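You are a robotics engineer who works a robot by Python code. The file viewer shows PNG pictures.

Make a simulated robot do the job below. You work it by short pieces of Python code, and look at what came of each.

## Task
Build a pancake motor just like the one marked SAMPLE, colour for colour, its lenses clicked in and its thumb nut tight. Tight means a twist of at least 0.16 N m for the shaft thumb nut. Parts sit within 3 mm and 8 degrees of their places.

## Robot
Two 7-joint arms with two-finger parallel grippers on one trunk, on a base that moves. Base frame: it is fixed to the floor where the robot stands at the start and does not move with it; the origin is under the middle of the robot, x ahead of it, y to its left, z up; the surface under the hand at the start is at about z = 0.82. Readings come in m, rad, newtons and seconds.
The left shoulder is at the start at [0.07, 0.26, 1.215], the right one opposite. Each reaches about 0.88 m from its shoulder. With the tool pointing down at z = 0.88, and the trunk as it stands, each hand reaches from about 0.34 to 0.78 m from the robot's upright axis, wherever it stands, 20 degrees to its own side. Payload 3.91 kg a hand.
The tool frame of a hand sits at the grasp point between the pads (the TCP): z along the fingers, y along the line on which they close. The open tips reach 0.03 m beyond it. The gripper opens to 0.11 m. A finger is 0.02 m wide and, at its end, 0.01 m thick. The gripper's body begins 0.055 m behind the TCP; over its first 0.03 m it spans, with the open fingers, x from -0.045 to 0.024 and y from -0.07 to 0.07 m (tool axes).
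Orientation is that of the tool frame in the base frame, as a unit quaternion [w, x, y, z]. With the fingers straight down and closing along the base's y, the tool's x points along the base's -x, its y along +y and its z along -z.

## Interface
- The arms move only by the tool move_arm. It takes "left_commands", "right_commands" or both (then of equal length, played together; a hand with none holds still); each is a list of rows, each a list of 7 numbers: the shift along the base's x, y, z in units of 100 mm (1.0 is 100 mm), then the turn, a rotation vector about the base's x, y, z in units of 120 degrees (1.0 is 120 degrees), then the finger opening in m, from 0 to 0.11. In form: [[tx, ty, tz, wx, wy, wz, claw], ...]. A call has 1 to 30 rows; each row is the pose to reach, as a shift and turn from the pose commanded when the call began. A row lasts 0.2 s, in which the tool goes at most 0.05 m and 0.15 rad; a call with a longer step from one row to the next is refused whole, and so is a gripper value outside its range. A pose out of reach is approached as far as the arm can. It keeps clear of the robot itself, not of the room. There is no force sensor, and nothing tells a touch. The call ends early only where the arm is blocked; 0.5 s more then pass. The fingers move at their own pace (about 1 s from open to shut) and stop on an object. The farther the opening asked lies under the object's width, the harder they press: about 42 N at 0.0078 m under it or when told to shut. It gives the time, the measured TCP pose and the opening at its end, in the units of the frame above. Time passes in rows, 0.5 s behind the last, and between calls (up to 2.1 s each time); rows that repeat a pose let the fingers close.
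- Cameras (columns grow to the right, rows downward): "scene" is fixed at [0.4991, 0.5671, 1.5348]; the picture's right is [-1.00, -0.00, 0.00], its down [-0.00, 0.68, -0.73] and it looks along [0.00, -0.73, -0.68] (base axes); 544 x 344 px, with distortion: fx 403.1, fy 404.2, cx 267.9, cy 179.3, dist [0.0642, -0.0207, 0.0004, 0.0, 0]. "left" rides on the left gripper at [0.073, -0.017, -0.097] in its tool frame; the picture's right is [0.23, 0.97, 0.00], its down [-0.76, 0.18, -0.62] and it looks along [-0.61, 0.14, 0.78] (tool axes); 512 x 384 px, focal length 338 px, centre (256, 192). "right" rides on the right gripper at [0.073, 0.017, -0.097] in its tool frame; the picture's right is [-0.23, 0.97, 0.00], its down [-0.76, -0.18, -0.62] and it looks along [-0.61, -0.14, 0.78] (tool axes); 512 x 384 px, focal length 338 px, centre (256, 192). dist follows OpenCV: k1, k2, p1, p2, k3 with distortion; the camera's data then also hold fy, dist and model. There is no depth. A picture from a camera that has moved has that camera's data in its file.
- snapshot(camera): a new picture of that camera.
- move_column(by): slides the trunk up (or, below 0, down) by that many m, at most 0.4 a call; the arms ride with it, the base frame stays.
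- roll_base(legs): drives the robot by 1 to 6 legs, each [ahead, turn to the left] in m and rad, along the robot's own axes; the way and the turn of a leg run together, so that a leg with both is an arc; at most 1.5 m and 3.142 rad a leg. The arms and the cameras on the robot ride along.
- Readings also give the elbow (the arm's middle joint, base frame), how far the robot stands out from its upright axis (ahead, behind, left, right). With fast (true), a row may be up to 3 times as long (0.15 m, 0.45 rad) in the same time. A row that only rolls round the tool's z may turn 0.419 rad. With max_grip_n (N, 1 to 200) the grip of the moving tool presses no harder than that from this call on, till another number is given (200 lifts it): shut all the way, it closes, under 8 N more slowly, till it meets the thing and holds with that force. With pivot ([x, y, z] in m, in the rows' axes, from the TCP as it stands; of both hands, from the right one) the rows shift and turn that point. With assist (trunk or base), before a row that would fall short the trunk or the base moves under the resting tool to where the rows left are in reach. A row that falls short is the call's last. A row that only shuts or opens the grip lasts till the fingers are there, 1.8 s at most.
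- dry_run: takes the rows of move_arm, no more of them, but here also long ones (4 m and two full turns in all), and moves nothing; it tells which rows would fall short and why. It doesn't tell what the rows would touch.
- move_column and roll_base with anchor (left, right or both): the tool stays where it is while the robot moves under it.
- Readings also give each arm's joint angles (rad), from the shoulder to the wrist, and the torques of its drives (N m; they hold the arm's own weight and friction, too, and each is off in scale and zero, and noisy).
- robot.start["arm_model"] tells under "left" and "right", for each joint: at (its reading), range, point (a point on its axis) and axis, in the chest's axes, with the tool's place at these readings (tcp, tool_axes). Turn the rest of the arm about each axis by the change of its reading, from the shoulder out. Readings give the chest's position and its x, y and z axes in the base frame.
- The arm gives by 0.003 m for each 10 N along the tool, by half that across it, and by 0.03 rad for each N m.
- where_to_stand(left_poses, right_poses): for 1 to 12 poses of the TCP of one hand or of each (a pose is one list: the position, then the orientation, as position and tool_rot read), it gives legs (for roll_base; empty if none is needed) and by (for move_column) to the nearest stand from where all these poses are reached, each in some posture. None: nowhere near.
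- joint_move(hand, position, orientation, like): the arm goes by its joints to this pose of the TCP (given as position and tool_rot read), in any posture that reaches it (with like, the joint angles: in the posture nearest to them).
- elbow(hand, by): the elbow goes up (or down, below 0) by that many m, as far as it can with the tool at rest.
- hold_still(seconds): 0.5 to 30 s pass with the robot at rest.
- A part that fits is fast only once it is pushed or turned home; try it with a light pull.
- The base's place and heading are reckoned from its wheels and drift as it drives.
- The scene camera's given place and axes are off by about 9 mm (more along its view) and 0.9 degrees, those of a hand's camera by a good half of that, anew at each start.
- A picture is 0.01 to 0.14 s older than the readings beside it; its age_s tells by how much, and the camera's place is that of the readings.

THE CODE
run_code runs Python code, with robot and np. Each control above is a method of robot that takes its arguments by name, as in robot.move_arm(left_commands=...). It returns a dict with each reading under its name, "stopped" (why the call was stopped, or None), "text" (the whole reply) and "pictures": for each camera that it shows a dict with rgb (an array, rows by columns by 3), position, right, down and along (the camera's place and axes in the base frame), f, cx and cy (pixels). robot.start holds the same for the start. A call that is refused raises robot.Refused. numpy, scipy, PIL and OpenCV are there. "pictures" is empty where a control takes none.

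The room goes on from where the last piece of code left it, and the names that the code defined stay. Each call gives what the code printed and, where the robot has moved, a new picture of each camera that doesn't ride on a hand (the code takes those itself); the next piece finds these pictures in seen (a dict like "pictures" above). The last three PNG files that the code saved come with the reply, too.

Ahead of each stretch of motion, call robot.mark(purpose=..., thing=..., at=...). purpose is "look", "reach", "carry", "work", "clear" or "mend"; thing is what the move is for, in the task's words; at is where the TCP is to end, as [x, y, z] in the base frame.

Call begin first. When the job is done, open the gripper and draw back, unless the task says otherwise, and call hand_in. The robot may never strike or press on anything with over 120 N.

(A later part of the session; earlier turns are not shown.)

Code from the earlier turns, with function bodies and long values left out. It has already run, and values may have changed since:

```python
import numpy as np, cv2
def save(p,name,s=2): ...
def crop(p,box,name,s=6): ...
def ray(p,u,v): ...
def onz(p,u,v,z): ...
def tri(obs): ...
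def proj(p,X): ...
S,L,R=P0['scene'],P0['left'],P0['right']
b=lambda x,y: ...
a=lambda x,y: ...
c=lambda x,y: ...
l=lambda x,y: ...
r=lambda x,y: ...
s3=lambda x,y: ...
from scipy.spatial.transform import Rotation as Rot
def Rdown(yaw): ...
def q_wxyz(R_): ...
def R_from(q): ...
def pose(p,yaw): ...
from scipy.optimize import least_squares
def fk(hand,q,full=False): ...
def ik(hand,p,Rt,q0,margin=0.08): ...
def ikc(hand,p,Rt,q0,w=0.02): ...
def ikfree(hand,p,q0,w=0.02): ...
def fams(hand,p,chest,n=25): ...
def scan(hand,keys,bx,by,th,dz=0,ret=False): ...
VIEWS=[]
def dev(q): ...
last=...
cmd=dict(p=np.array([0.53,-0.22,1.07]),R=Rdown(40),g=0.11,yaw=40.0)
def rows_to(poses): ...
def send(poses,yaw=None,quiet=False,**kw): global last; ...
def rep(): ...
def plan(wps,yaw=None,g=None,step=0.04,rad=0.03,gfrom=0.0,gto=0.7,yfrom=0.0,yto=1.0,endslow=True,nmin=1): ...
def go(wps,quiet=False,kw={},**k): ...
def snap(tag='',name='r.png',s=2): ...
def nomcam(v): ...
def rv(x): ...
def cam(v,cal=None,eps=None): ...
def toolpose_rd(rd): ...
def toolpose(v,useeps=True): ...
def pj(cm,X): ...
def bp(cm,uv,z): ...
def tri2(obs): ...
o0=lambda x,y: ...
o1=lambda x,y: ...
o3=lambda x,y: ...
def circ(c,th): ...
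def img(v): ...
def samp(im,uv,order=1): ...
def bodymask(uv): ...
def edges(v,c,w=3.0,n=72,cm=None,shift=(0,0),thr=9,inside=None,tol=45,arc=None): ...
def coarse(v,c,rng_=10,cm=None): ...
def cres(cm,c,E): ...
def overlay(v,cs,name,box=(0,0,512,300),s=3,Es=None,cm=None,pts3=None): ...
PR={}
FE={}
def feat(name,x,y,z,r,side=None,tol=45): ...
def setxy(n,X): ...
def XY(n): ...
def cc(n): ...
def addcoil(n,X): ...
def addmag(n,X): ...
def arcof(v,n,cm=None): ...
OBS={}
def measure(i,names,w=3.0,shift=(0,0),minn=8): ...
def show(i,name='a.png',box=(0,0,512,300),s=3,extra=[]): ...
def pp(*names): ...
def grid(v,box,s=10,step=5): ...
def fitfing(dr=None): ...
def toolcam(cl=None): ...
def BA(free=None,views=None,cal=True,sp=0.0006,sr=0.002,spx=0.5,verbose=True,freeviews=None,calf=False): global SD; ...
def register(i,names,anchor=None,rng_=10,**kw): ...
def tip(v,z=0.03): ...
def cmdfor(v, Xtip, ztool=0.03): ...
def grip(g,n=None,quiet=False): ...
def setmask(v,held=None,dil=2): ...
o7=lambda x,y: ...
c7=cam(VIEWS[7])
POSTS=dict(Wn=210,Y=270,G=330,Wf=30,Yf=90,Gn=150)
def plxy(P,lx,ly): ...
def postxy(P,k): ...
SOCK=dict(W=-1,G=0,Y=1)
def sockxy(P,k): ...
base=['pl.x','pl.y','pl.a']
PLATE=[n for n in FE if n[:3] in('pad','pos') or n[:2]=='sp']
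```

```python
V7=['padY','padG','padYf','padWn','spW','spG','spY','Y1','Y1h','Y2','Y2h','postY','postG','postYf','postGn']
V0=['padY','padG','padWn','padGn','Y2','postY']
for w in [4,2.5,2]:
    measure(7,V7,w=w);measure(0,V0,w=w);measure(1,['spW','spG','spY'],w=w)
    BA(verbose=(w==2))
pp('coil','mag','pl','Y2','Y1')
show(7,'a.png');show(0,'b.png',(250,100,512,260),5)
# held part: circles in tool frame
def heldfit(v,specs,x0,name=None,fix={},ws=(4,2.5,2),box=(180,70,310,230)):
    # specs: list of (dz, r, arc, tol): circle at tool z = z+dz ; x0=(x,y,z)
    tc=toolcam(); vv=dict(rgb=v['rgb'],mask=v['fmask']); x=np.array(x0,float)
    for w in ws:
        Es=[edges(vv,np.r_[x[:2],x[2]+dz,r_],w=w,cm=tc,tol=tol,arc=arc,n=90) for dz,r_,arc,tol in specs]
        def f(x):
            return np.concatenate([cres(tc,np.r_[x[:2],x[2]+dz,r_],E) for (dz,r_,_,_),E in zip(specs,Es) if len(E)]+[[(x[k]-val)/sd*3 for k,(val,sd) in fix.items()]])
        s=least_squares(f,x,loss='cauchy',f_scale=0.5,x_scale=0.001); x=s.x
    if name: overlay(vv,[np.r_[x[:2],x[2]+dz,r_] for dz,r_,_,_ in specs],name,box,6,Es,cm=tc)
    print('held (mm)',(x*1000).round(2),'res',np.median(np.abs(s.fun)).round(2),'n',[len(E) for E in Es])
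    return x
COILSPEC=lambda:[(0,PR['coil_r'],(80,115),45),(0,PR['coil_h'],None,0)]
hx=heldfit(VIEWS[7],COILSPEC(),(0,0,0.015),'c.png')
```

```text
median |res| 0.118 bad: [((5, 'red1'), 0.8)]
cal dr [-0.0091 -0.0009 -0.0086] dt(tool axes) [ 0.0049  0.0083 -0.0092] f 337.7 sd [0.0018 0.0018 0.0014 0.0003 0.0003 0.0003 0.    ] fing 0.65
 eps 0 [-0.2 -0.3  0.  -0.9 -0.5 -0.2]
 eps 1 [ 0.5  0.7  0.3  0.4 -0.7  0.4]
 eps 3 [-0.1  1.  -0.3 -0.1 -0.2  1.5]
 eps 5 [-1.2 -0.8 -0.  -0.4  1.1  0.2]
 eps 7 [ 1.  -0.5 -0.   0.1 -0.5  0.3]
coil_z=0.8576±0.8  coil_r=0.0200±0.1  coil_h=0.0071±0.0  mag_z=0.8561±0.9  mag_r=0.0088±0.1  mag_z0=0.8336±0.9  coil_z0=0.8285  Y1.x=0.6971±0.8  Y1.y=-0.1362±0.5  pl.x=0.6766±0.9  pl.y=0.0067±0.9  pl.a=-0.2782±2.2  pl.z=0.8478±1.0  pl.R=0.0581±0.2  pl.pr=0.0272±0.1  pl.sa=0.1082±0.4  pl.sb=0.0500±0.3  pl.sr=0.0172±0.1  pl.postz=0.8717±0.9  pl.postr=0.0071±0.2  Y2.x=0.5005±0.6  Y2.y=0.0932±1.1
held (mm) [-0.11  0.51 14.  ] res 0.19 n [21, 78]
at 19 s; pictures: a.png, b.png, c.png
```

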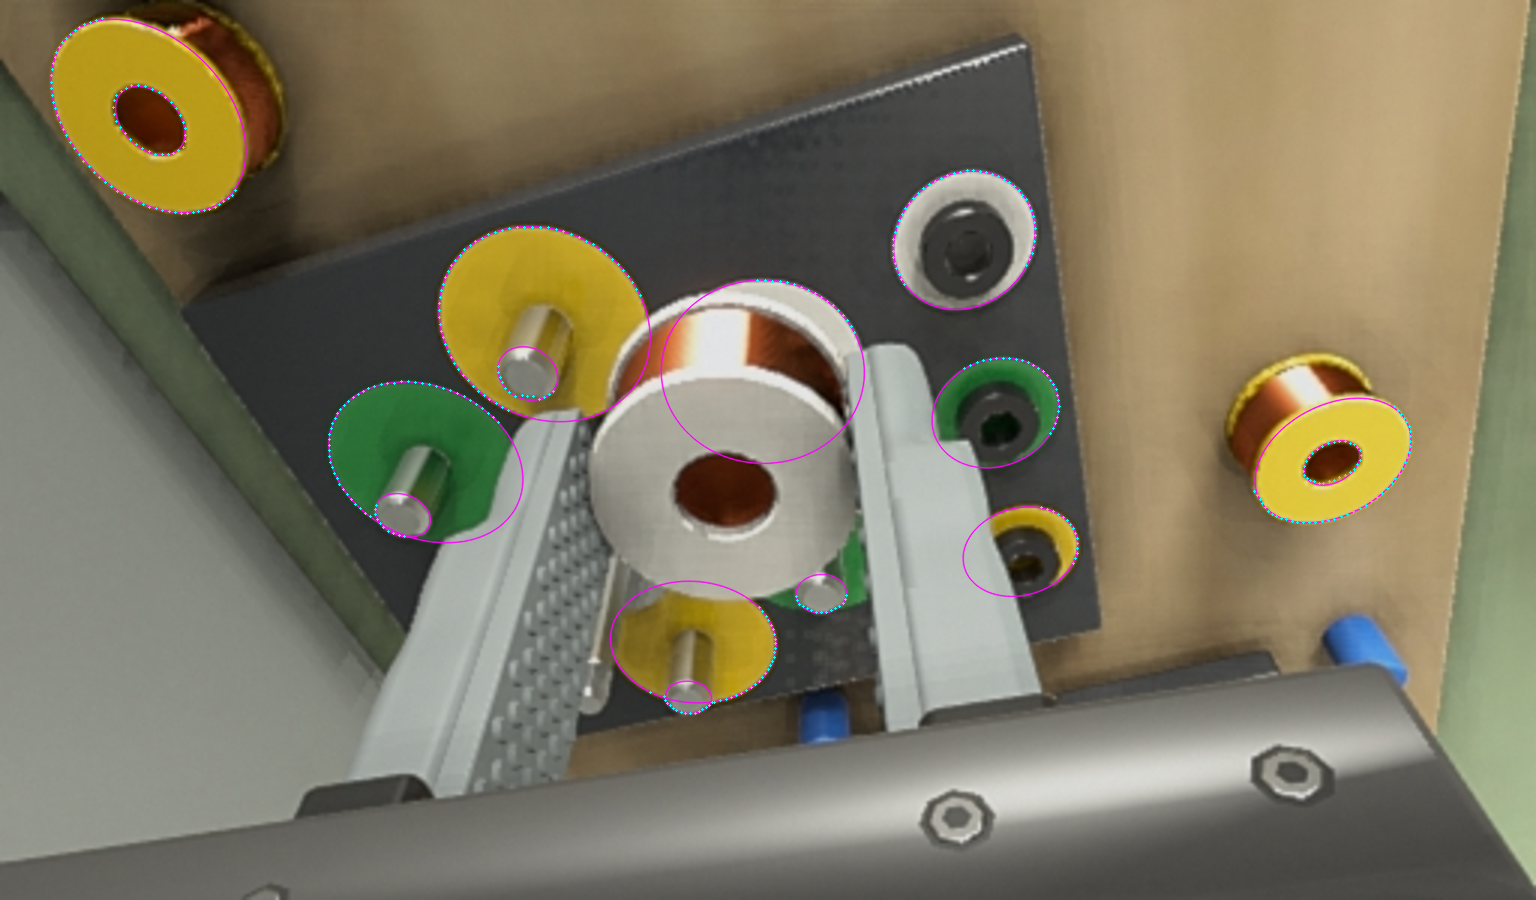

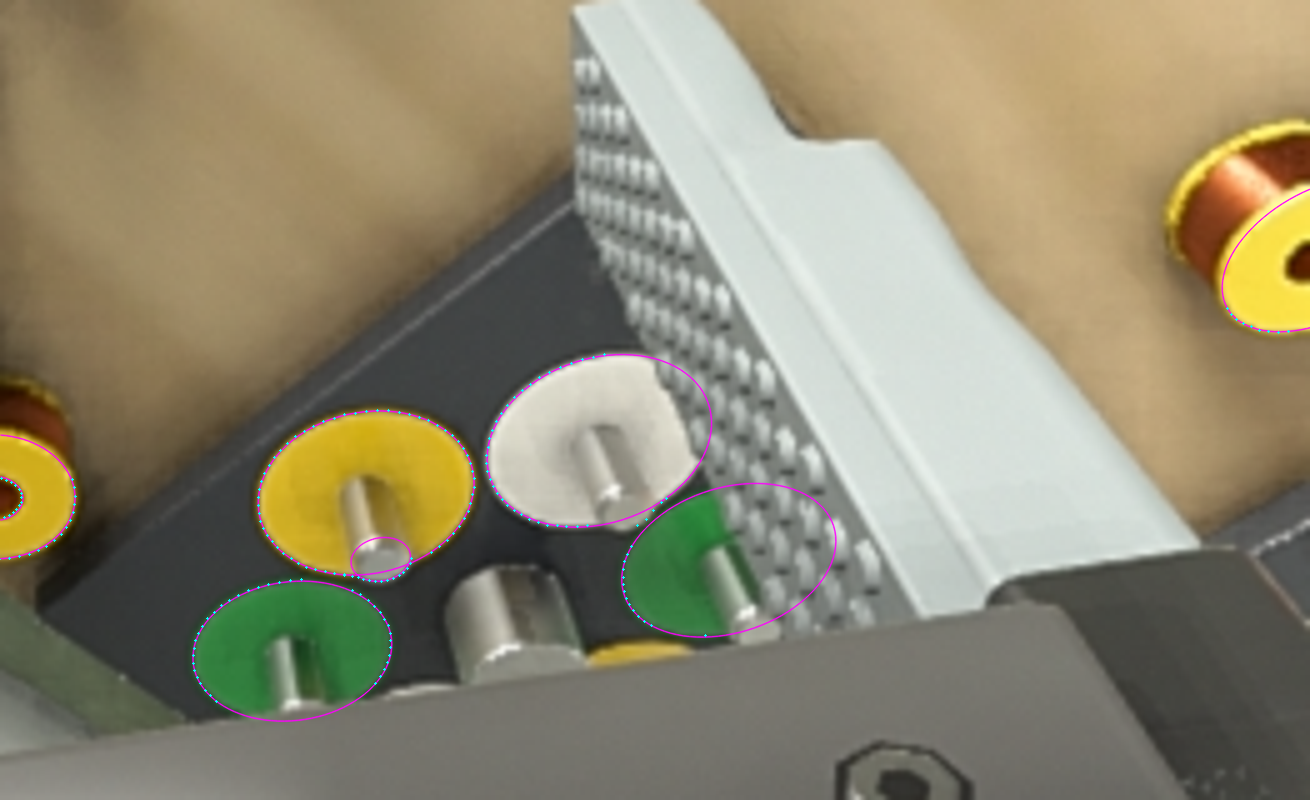

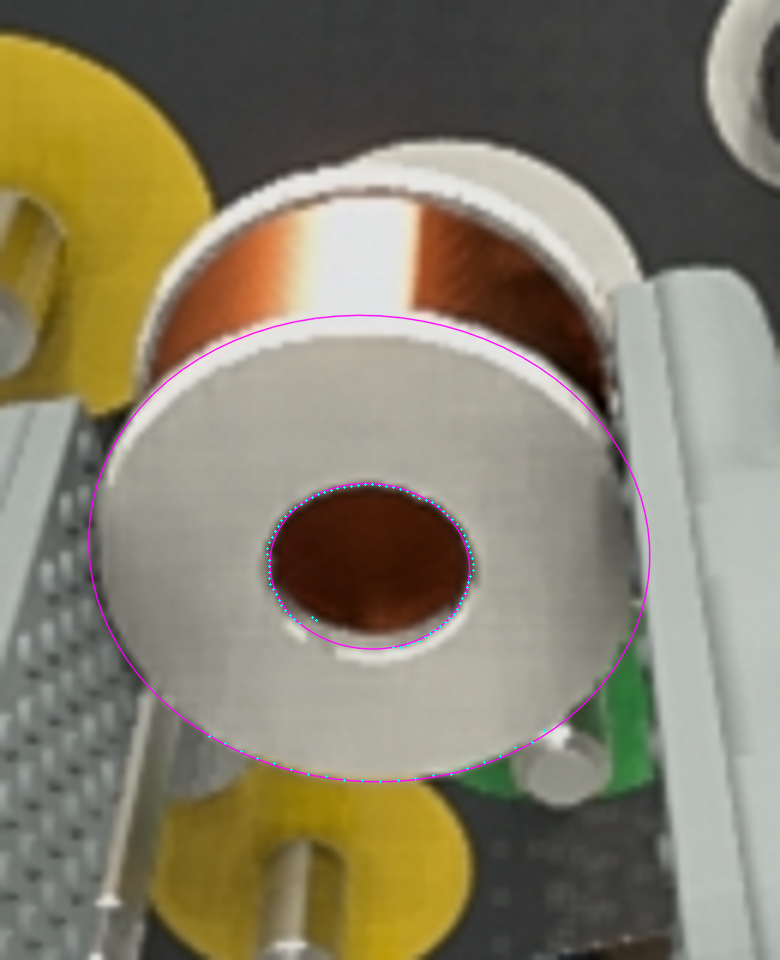

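```python
PR['coil_z0']=0.8335
for n in ['G1','W1old','W1','Y1','Y2']:
    FE[n+'h']['side']=('bot',100)
def remeasure(filt=lambda k:True,w=2):
    for (i,n) in list(OBS):
        if filt((i,n)): measure(i,[n],w=w)
setmask(VIEWS[6])
setxy('W1g',XY('W1'));addcoil('W1g',XY('W1'));FE['W1gh']['side']=('bot',100)
register(6,['red1','red1b','nut','G1','G1h','Y1','Y1h'])
measure(6,['W1g','W1gh'],w=3)
remeasure()
BA()
for i,n in [(1,'W1oldb'),(3,'W1b'),(5,'W1b'),(6,'W1gb'),(7,'Y2b'),(5,'G1b'),(6,'G1b')]: measure(i,[n],w=1.5)
remeasure();BA();pp('coil','W1','mag','pl')
P_,A_=toolpose(VIEWS[6]);print('in hand from grasp view',A_.T@(cc('W1g')[:3]-P_)*1000)
show(6,'a.png');show(5,'b.png')
COILSPEC=lambda:[(0,PR['coil_r'],(80,115),45),(0,PR['coil_h'],(-100,100),0),(PR['coil_z']-PR['coil_z0'],PR['coil_r'],(-95,70),0)]
hx=heldfit(VIEWS[6],COILSPEC(),(-0.001,0,0.0155),ws=(2,1.5))
hx=heldfit(VIEWS[7],COILSPEC(),(-0.001,0,0.0155),'c.png',ws=(2,1.5))
```

```text
median |res| 0.115 bad: []
cal dr [-0.0092 -0.0011 -0.0087] dt(tool axes) [ 0.0049  0.0084 -0.0092] f 337.7 sd [0.0016 0.0017 0.0014 0.0003 0.0003 0.0003 0.    ] fing 0.65
median |res| 0.118 bad: [((5, 'G1b'), 0.6)]
cal dr [-0.009  -0.001  -0.0087] dt(tool axes) [ 0.0049  0.0084 -0.0092] f 337.7 sd [0.0016 0.0017 0.0014 0.0003 0.0003 0.0003 0.    ] fing 0.65
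coil_z=0.8573±0.7  coil_r=0.0199±0.1  coil_h=0.0073±0.0  mag_z=0.8558±0.7  mag_r=0.0088±0.1  mag_z0=0.8333±0.8  coil_z0=0.8325±0.8  W1old.x=0.4918±0.3  W1old.y=-0.1939±0.3  W1.x=0.5538±0.4  W1.y=-0.1599±0.3  pl.x=0.6769±0.8  pl.y=0.0069±0.8  pl.a=-0.2780±2.1  pl.z=0.8472±0.9  pl.R=0.0582±0.2  pl.pr=0.0272±0.1  pl.sa=0.1084±0.4  pl.sb=0.0501±0.2  pl.sr=0.0172±0.1  pl.postz=0.8712±0.8  pl.postr=0.0072±0.2  W1g.x=0.5534±0.4  W1g.y=-0.1599±0.4
in hand from grasp view [-1.0151  0.2306 15.1996]
held (mm) [-0.96  0.23 15.16] res 0.14 n [20, 48, 31]
held (mm) [-0.75  0.27 14.85] res 0.14 n [24, 48, 30]
at 19 s; pictures: a.png, b.png, c.png
```

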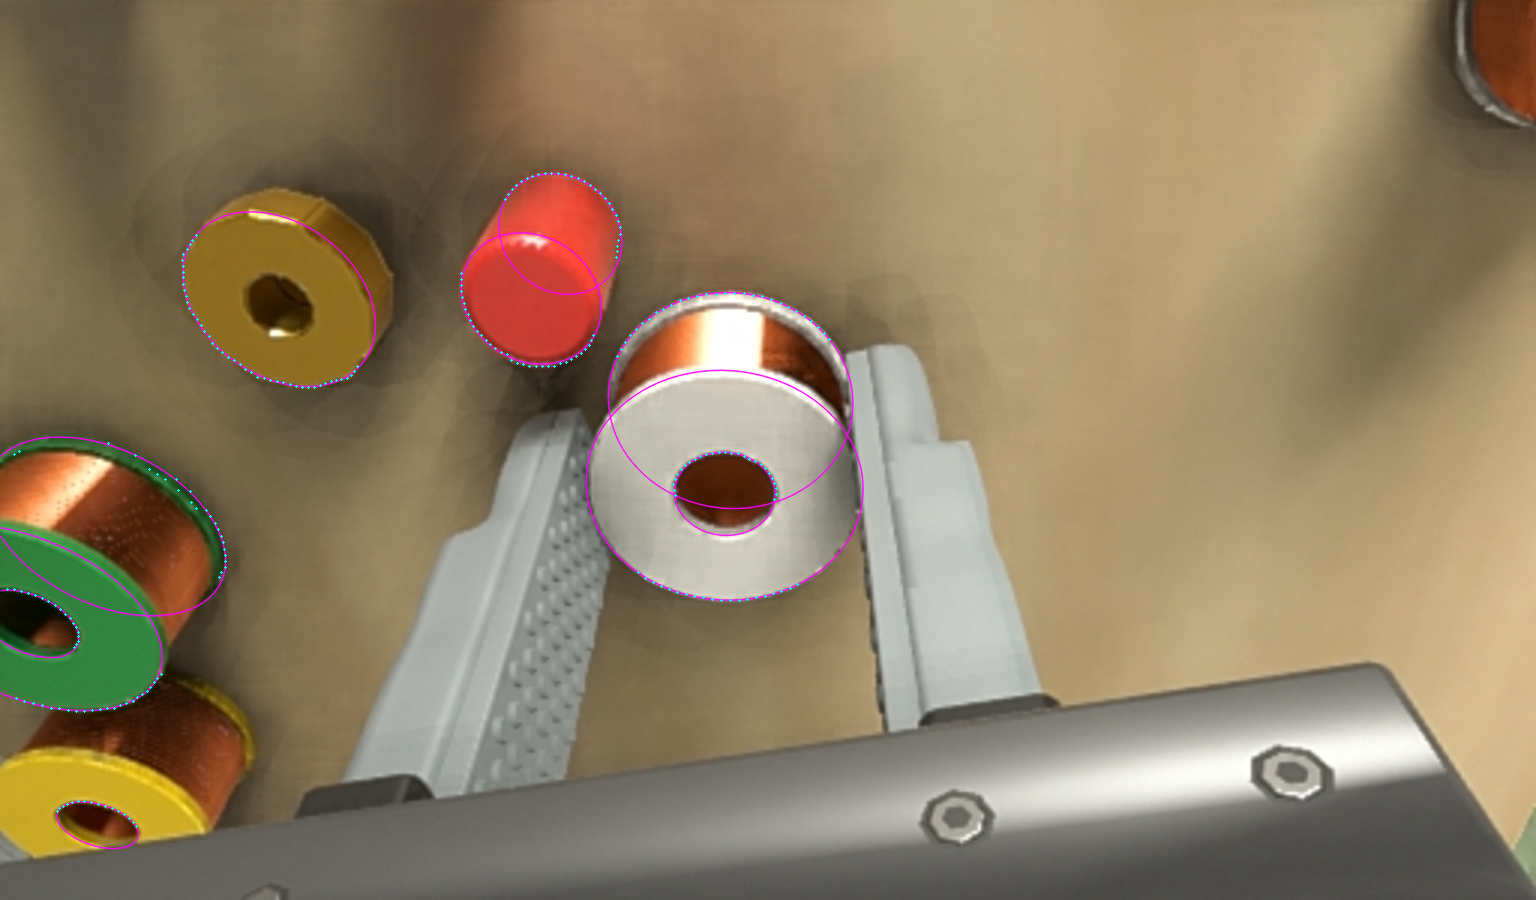

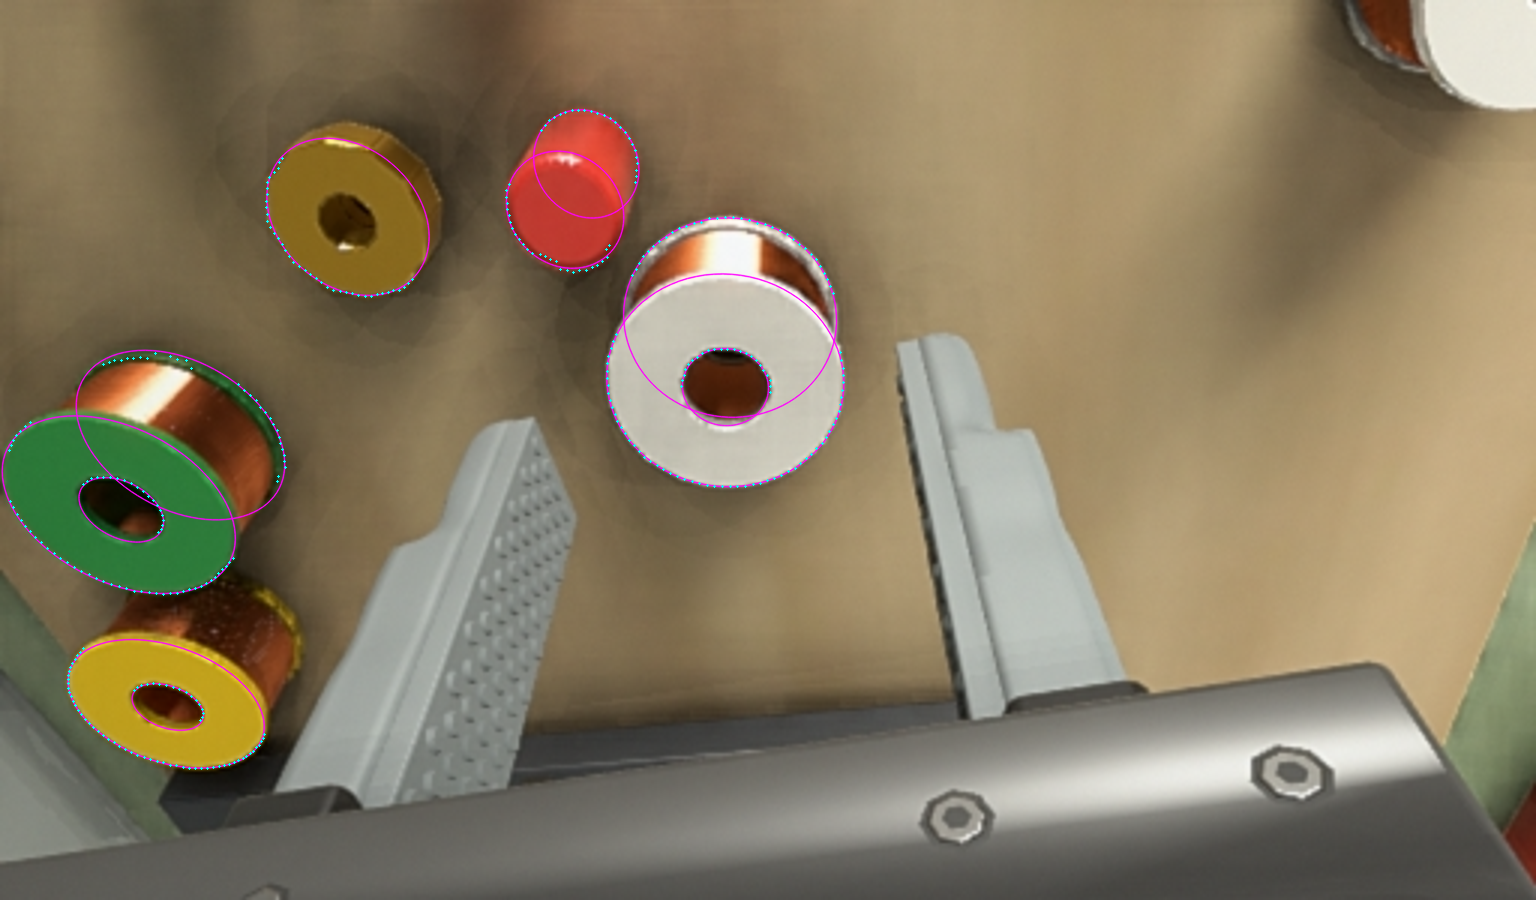

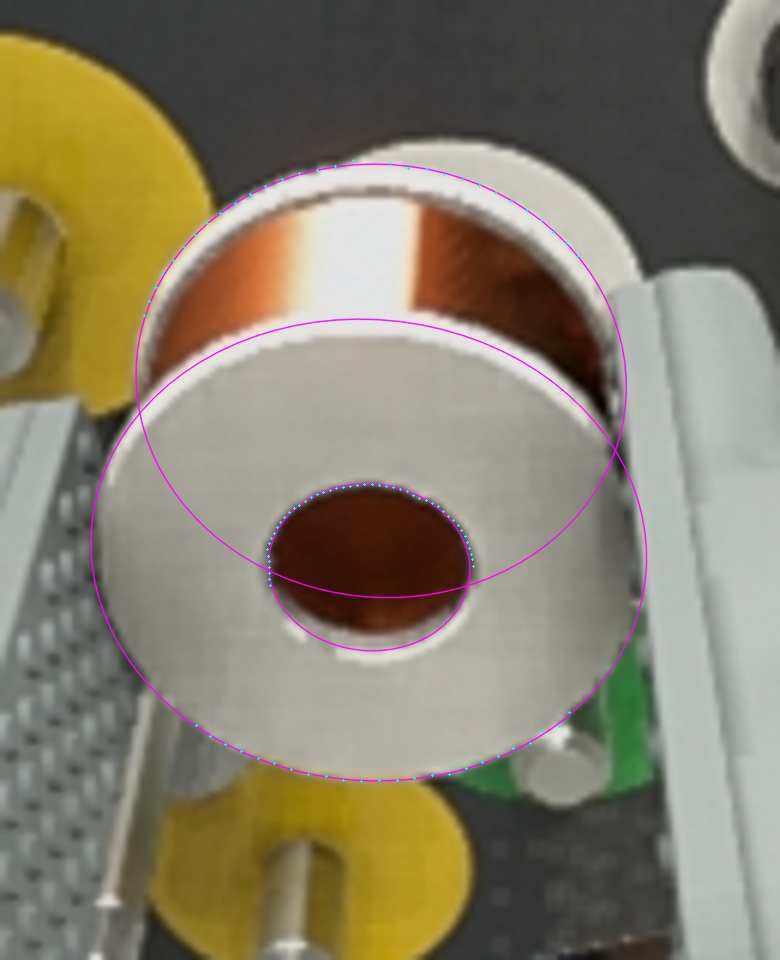

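```python
c7=cam(VIEWS[7])
for z in [0.90,0.91,0.92,0.925,0.93,0.935,0.94]: print(z,(pj(c7,np.array([PR['pl.x'],PR['pl.y'],z]))+.33)*3)
crop(VIEWS[7]['rgb'],(170,170,250,250),'a.png',12)
cs=dict(S); print(onz(S,70+673/6,190+120/6,0.93), onz(S,70+693/6,190+215/6,0.88),onz(S,70+857/6,190+195/6,0.872),postxy(PR,'Wn'))
```

```text
0.9 [603.8074 624.8445]
0.91 [598.4041 651.8182]
0.92 [592.6547 680.5199]
0.925 [589.6397 695.5715]
0.93 [586.5248 711.1213]
0.935 [583.3052 727.1942]
0.94 [579.9753 743.8173]
[0.6744 0.01   0.93  ] [0.6746 0.0092 0.88  ] [ 0.6194 -0.0069  0.872 ] [np.float64(0.6204316648474296), np.float64(-0.007241792707264164)]
at 19 s; pictures: a.png
```

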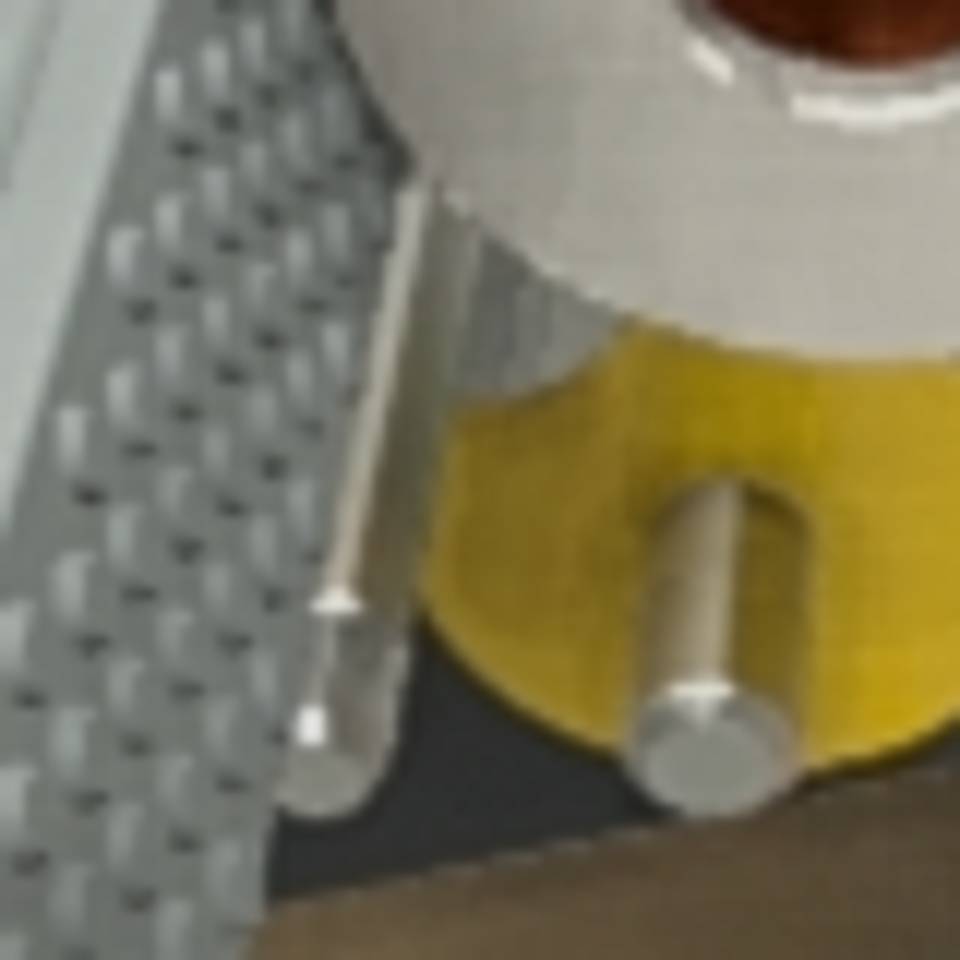

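```python
def heldworld(v,h):
    P_,A_=toolpose(v); return P_+A_@np.array(h)
HB=np.array([-0.00095,0.00023,0.0152+0.0253])   # coil bottom centre in tool frame
def aim(X,h,yaw): return np.array(X)-Rdown(yaw).apply(h)
t_=aim(postxy(PR,'Wn')+[0.872+0.006],HB,70);print(t_)
go([t_+[0,0,0.025],t_],step=0.03)
```

```text
[ 0.6203 -0.0082  0.9185]
t 19.9 pos [ 0.6201 -0.0084  0.9225] err mm [-0.2 -0.2  4. ] rot [0.    0.    0.005] gap 0.0389 
  q [ 1.438  0.552 -2.032  1.616 -1.045 -0.136  1.843] tq [23.07  2.17  7.67 -0.1  -0.01 -0.4   0.07]
at 20 s; pictures: scene
```

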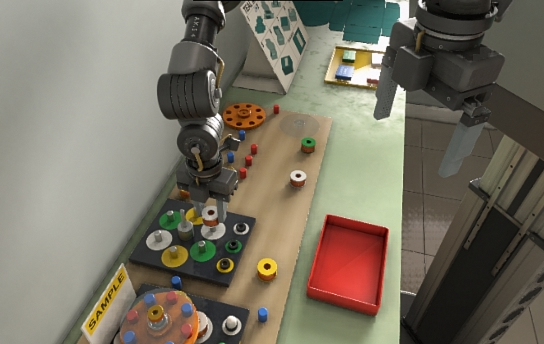

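```python
v=snap('hoverWn',None);i=v['i'];setmask(v,[(HB[0],0,0.015,0.0405,0.0205)])
overlay(v,[cc(n) for n in PLATE+['Y2']],'a.png');
```

```text
view 8 hoverWn
at 20 s; pictures: a.png
```

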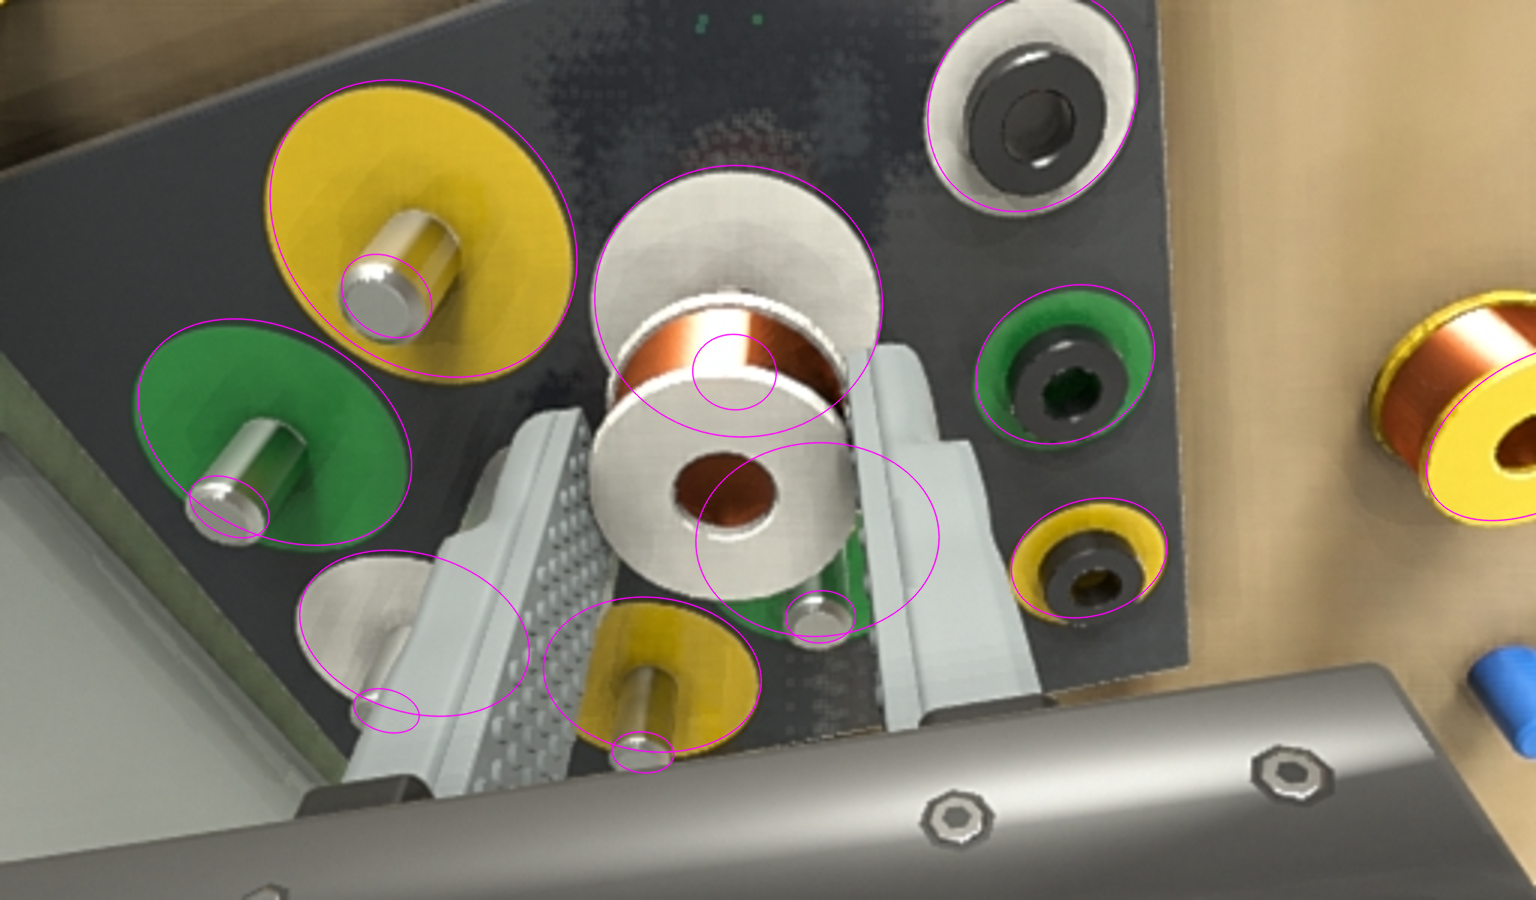

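```python
print(last['text'])
register(8,['padY','padG','padWn','padYf','padWf','spW','spG','spY','postY','postG','postGn','Y2'])
print(VIEWS[8]['eps']*1000)
BA(verbose=2);pp('pl')
def status(v,h,X):
    P_,A_=toolpose(v); H=P_+A_@np.array(h)
    print('true-cmd mm',((P_-v['cmd']['p'])*1000).round(2),'tilt',Rot.from_matrix(A_@v['cmd']['R'].inv().as_matrix()).as_rotvec().round(4),'target-held mm',((np.array(X)-H)*1000).round(2))
    return np.array(X)-H
for i in [0,1,3,5,6,7]:
    P_,A_=toolpose(VIEWS[i]);print(i,((P_-VIEWS[i]['cmd']['p'])*1000).round(1),((np.array(VIEWS[i]['rd']['right_position'])-VIEWS[i]['cmd']['p'])*1000).round(1),Rot.from_matrix(A_@VIEWS[i]['cmd']['R'].inv().as_matrix()).as_rotvec())
d=status(VIEWS[8],HB,postxy(PR,'Wn')+[0.872]);show(8);
```

```text
t: 19.9
left_position: [0.327, 0.1692, 1.2647]
left_tool_rot: [-0.001, -0.22, 0.976, 0.0]
left_finger_gap: 0.1099
left_joint angles: [2.155, 0.068, -1.525, 2.262, -1.232, 0.492, -2.417]
left_joint torques: [15.31, 2.55, 4.95, -2.3, 0.11, -0.19, 0.0]
left_elbow: [0.2915, 0.4095, 1.5768]
right_position: [0.6201, -0.0084, 0.9225]
right_tool_rot: [0.0, -0.576, 0.818, 0.0]
right_finger_gap: 0.0389
right_joint angles: [1.438, 0.552, -2.032, 1.616, -1.045, -0.136, 1.843]
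right_joint torques: [23.07, 2.17, 7.67, -0.1, -0.01, -0.4, 0.07]
right_elbow: [0.6037, -0.2075, 1.3075]
right joints allow a turn about the tool's z of: [1.222, -5.061]
trunk travel left (down, up): [-0.873, 0.067]
robot x, y, heading: [0.0527, 0.012, 0.443]
stands out: [0.573, 0.284, 0.327, 0.516]
chest position: [0.0511, 0.011, 1.3664]
chest axes: [[0.903, 0.4296, -0.0001], [-0.4296, 0.903, 0.0004], [0.0002, -0.0003, 1.0]]
[-0.7999 -0.3054 -1.3297  0.6201  0.9375 -0.7045]
median |res| 0.107 bad: [((5, 'G1b'), 0.6)]
cal dr [-0.0098 -0.0011 -0.0082] dt(tool axes) [ 0.005   0.0084 -0.0091] f 337.7 sd [0.0013 0.0014 0.0013 0.0002 0.0002 0.0003 0.    ] fing 0.65
 eps 0 [-0.3 -0.6  0.1 -0.6 -0.4 -0.4]
 eps 1 [ 0.4  0.6  0.4  0.3 -0.4  0.3]
 eps 3 [-0.2  0.9 -0.3  0.  -0.1  1.4]
 eps 5 [-1.3 -1.   0.1 -0.8  0.3  0.2]
 eps 6 [ 0.7  0.7  0.6  0.7 -0.8  0.6]
 eps 7 [ 1.2 -0.4  0.1 -0.1 -0.7  0.5]
 eps 8 [-0.5 -0.1 -1.   0.1  1.1 -0.8]
pl.x=0.6773±0.6  pl.y=0.0072±0.6  pl.a=-0.2787±1.9  pl.z=0.8472±0.7  pl.R=0.0582±0.2  pl.pr=0.0273±0.1  pl.sa=0.1085±0.3  pl.sb=0.0502±0.2  pl.sr=0.0173±0.1  pl.postz=0.8713±0.7  pl.postr=0.0071±0.1
0 [-0.2  0.3  0.1] [-0.9 -0.1  0.4] [ 0.0039  0.0049 -0.001 ]
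1 [-0.3  0.9  0.7] [-0.1 -0.1 -0.8] [-0.0024 -0.0001 -0.001 ]
3 [ 0.6 -0.3  0.2] [ 0.5 -0.5 -0.3] [ 0.0034 -0.0036 -0.0018]
5 [ 0.2  0.9 -0.7] [-0.4  0.5  0. ] [-0.0001  0.0034 -0.0023]
6 [-0.2 -0.2 -0.4] [ 0.5 -0.9 -0.1] [ 0.0023 -0.0003 -0.0022]
7 [-1.4  0.4  1.8] [-1.5 -0.6  1.8] [-0.0007 -0.001   0.0023]
true-cmd mm [-0.04  0.22  2.85] tilt [ 0.0006 -0.0005  0.0037] target-held mm [ 0.42  0.05 -8.85]
at 20 s; pictures: a.png
```

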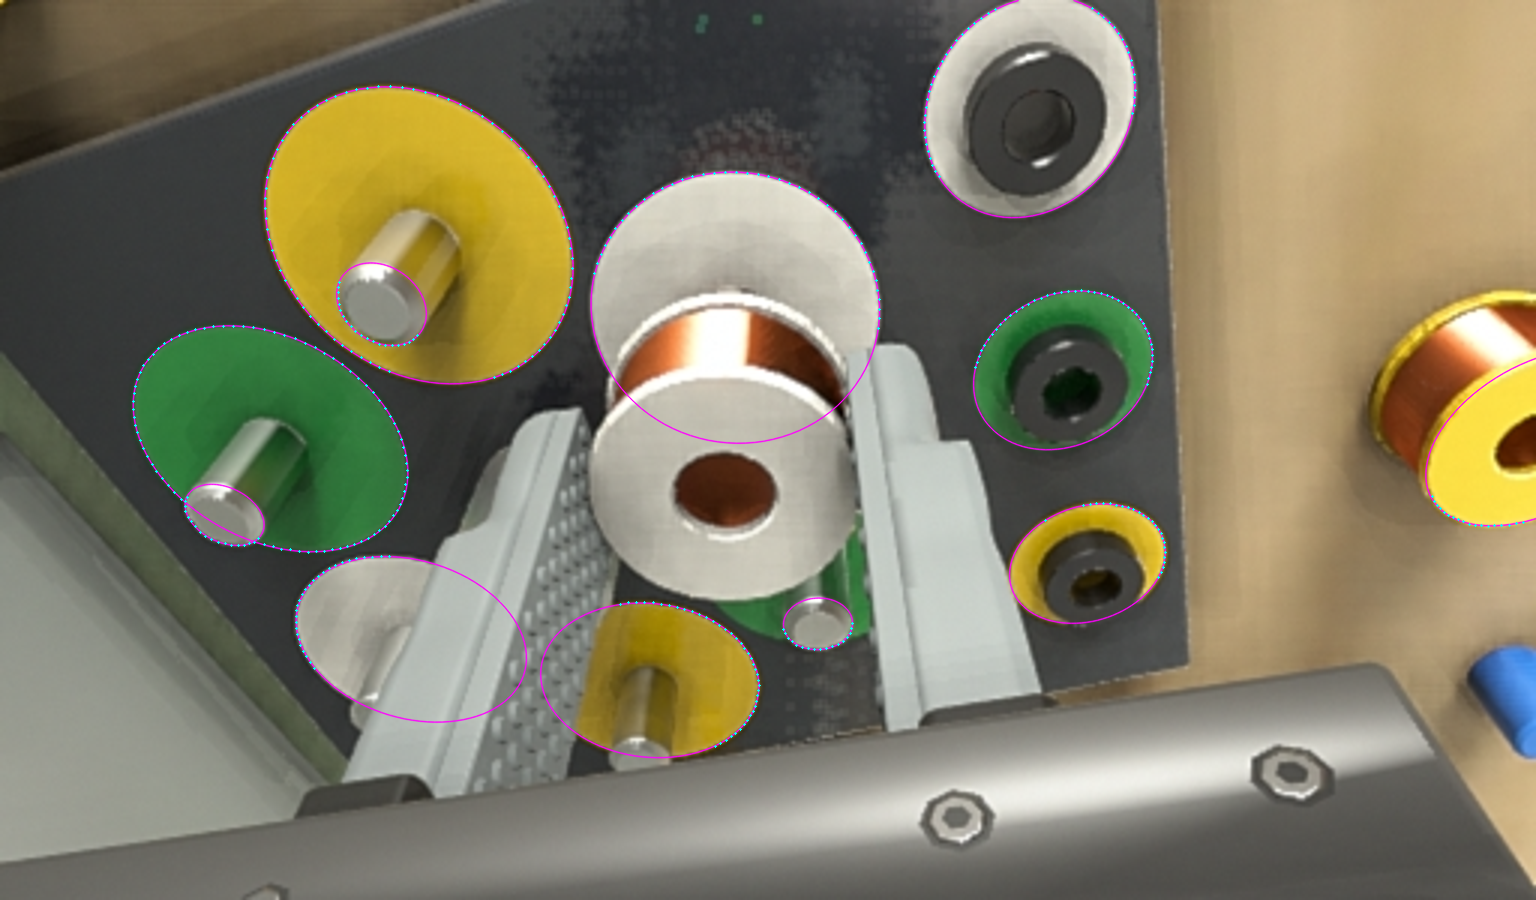

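```python
p0=cmd['p']+[d[0],d[1],0]
send([(p0+[0,0,-dz],cmd['R'],0.0) for dz in [0.002,0.006,0.010,0.014,0.018]])
v=snap('insWn',None);i=v['i'];setmask(v,[(HB[0],0,0.015,0.0405,0.0205)])
register(i,['padY','padG','padWn','padYf','padWf','spG','spY','postY','postG'])
hx=heldfit(v,COILSPEC(),(-0.001,0,0.0152),ws=(2.5,1.5))
d=status(v,HB,postxy(PR,'Wn')+[PR['pl.z']]);show(i);
```

```text
t 21.2 pos [ 0.6208 -0.0079  0.9022] err mm [0.1 0.3 1.7] rot [-0.003 -0.002  0.004] gap 0.0389 
  q [ 1.398  0.536 -2.037  1.569 -1.018 -0.15   1.817] tq [22.58  0.86  8.18  0.3   0.87 -0.25  0.01]
view 9 insWn
held (mm) [-0.89  0.24 14.97] res 0.13 n [22, 48, 30]
true-cmd mm [-0.61  0.27  0.91] tilt [-0.0023 -0.0013  0.0028] target-held mm [  0.54   0.07 -13.68]
at 21 s; pictures: scene, a.png
```

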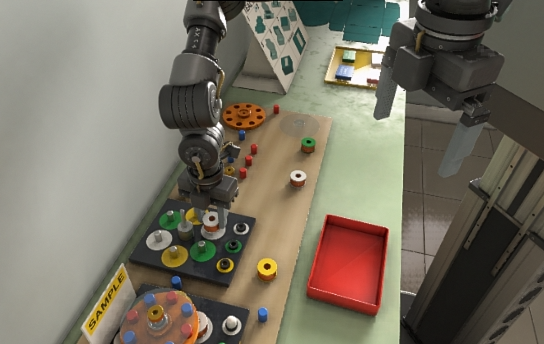

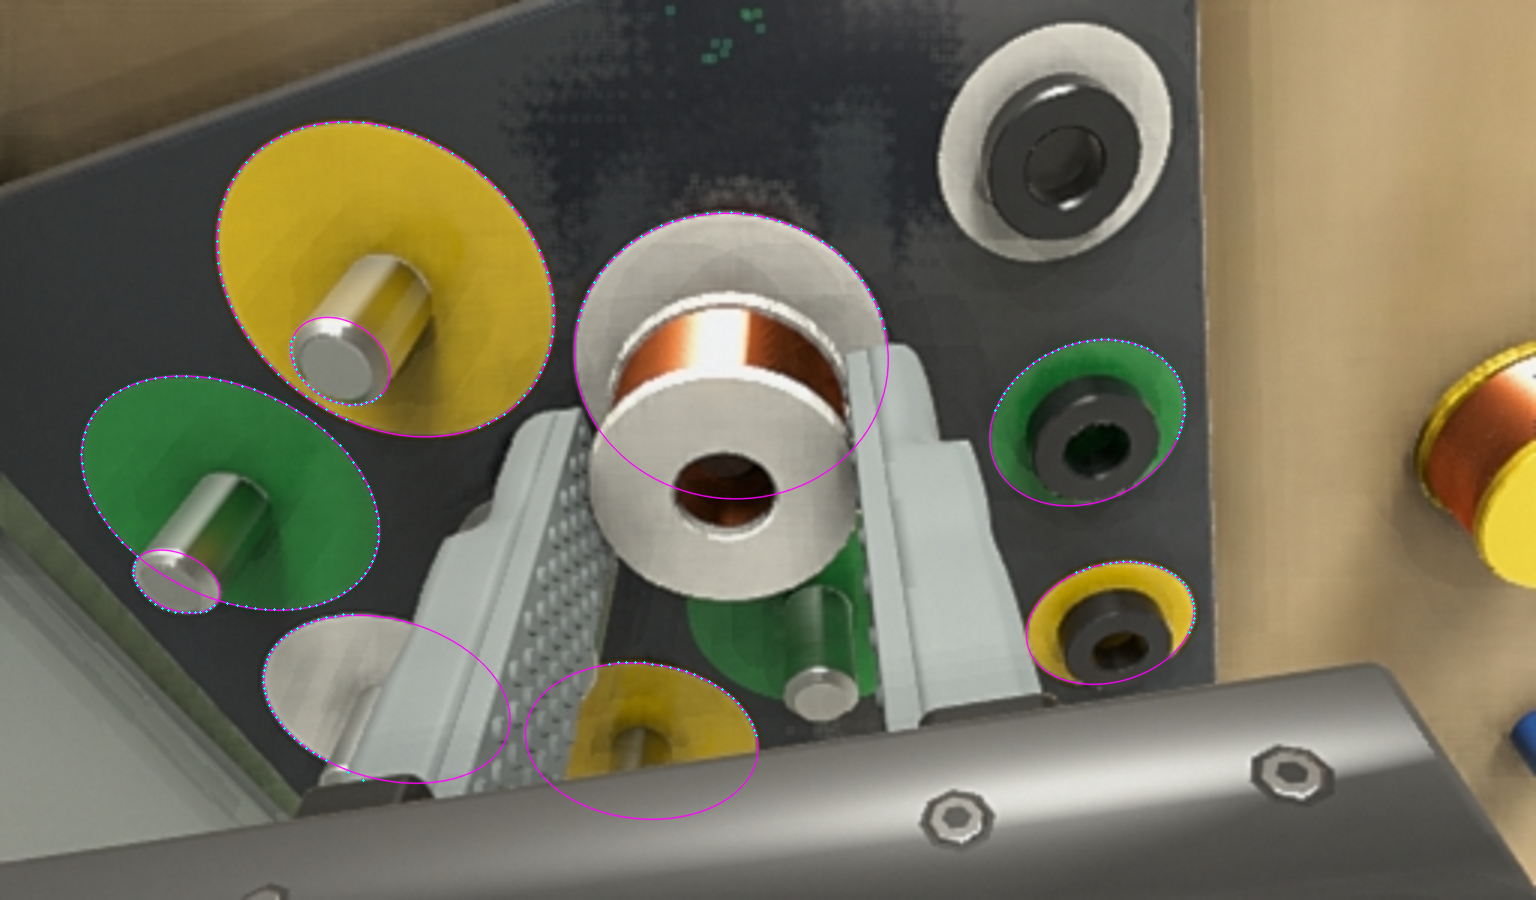

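```python
p0=cmd['p']+[-0.0004,0,0]
send([(p0+[0,0,-dz],cmd['R'],0.0) for dz in [0.004,0.009,0.0125,0.0137]])
v=snap('seatWn',None);i=v['i'];setmask(v,[(HB[0],0,0.015,0.0405,0.0205)])
register(i,['padY','padG','padWn','padWf','spG','spW','postY','postG'])
hx=heldfit(v,COILSPEC(),(-0.001,0,0.0152),ws=(2.5,1.5))
d=status(v,hx+[0,0,0.0253],postxy(PR,'Wn')+[PR['pl.z']]);show(i,'b.png');
if abs(d[2])<0.002:
    robot.mark(purpose='clear',thing='white coil',at=[0.62,-0.008,0.95])
    grip(0.052)
    robot.mark(purpose='reach',thing='yellow coil',at=[0.5005,0.093,0.873])
    go([cmd['p']+[0,0,0.06],(0.55,0.075,1.0)],rad=0.04,g=0.056,gfrom=0.4,yaw=62,yfrom=0.3)
```

```text
t 22.3 pos [ 0.6201 -0.0086  0.8883] err mm [-0.2 -0.4  1.5] rot [0.    0.    0.004] gap 0.0389 
  q [ 1.372  0.527 -2.039  1.536 -0.998 -0.154  1.794] tq [21.3   0.58  7.72 -0.97  0.99 -0.31 -0.01]
view 10 seatWn
held (mm) [-0.93  0.19 15.07] res 0.32 n [23, 48, 30]
true-cmd mm [-0.19  0.16  2.2 ] tilt [-0.0004 -0.0006  0.003 ] target-held mm [ 0.51  0.13 -1.41]
t 23.3 pos [ 0.6202 -0.0073  0.8883] err mm [-0.1  0.9  1.5] rot [0.    0.    0.004] gap 0.0522 
  q [ 1.37   0.525 -2.039  1.534 -0.995 -0.154  1.794] tq [21.84  1.98  6.84 -0.79  0.14 -0.33 -0.03]
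t 25.0 pos [0.549  0.0744 0.9996] err mm [-1.  -0.6 -0.4] rot [ 0.002 -0.003 -0.003] gap 0.0561 
  q [ 1.534  0.374 -1.908  1.819 -1.239 -0.122  2.367] tq [22.4   1.48  7.7  -0.65  0.1  -0.22 -0.03]
at 25 s; pictures: scene, b.png
```

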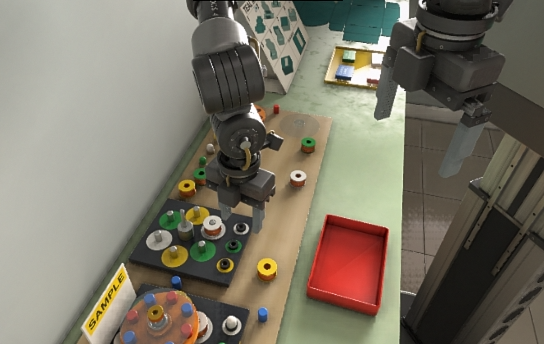

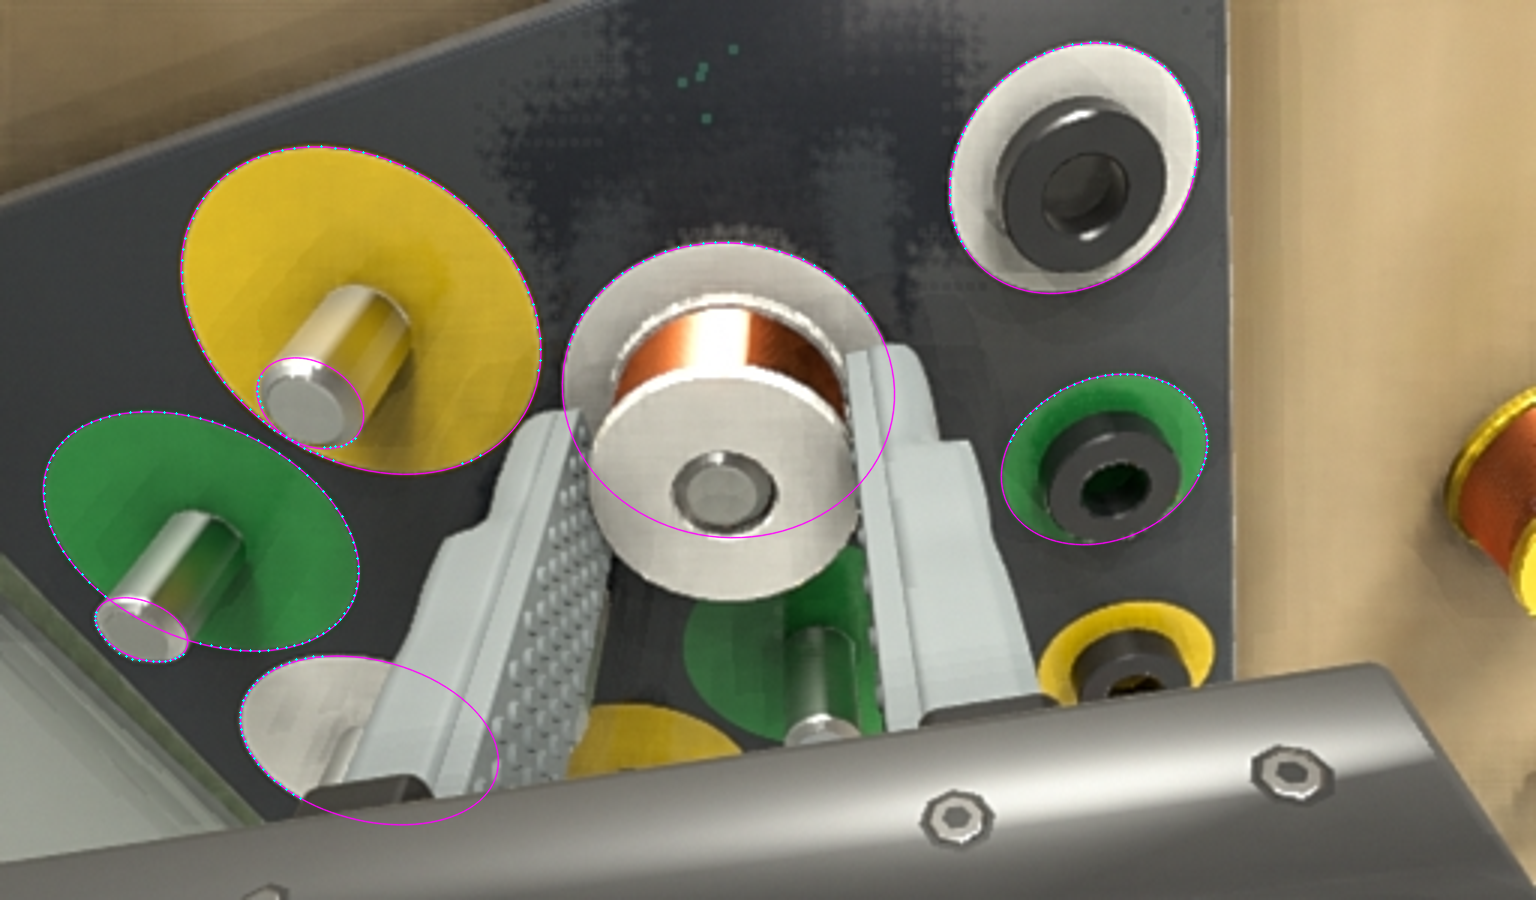

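```python
v=snap('sample1','a.png',3);setmask(v)
```

```text
view 11 sample1
at 25 s; pictures: a.png
```

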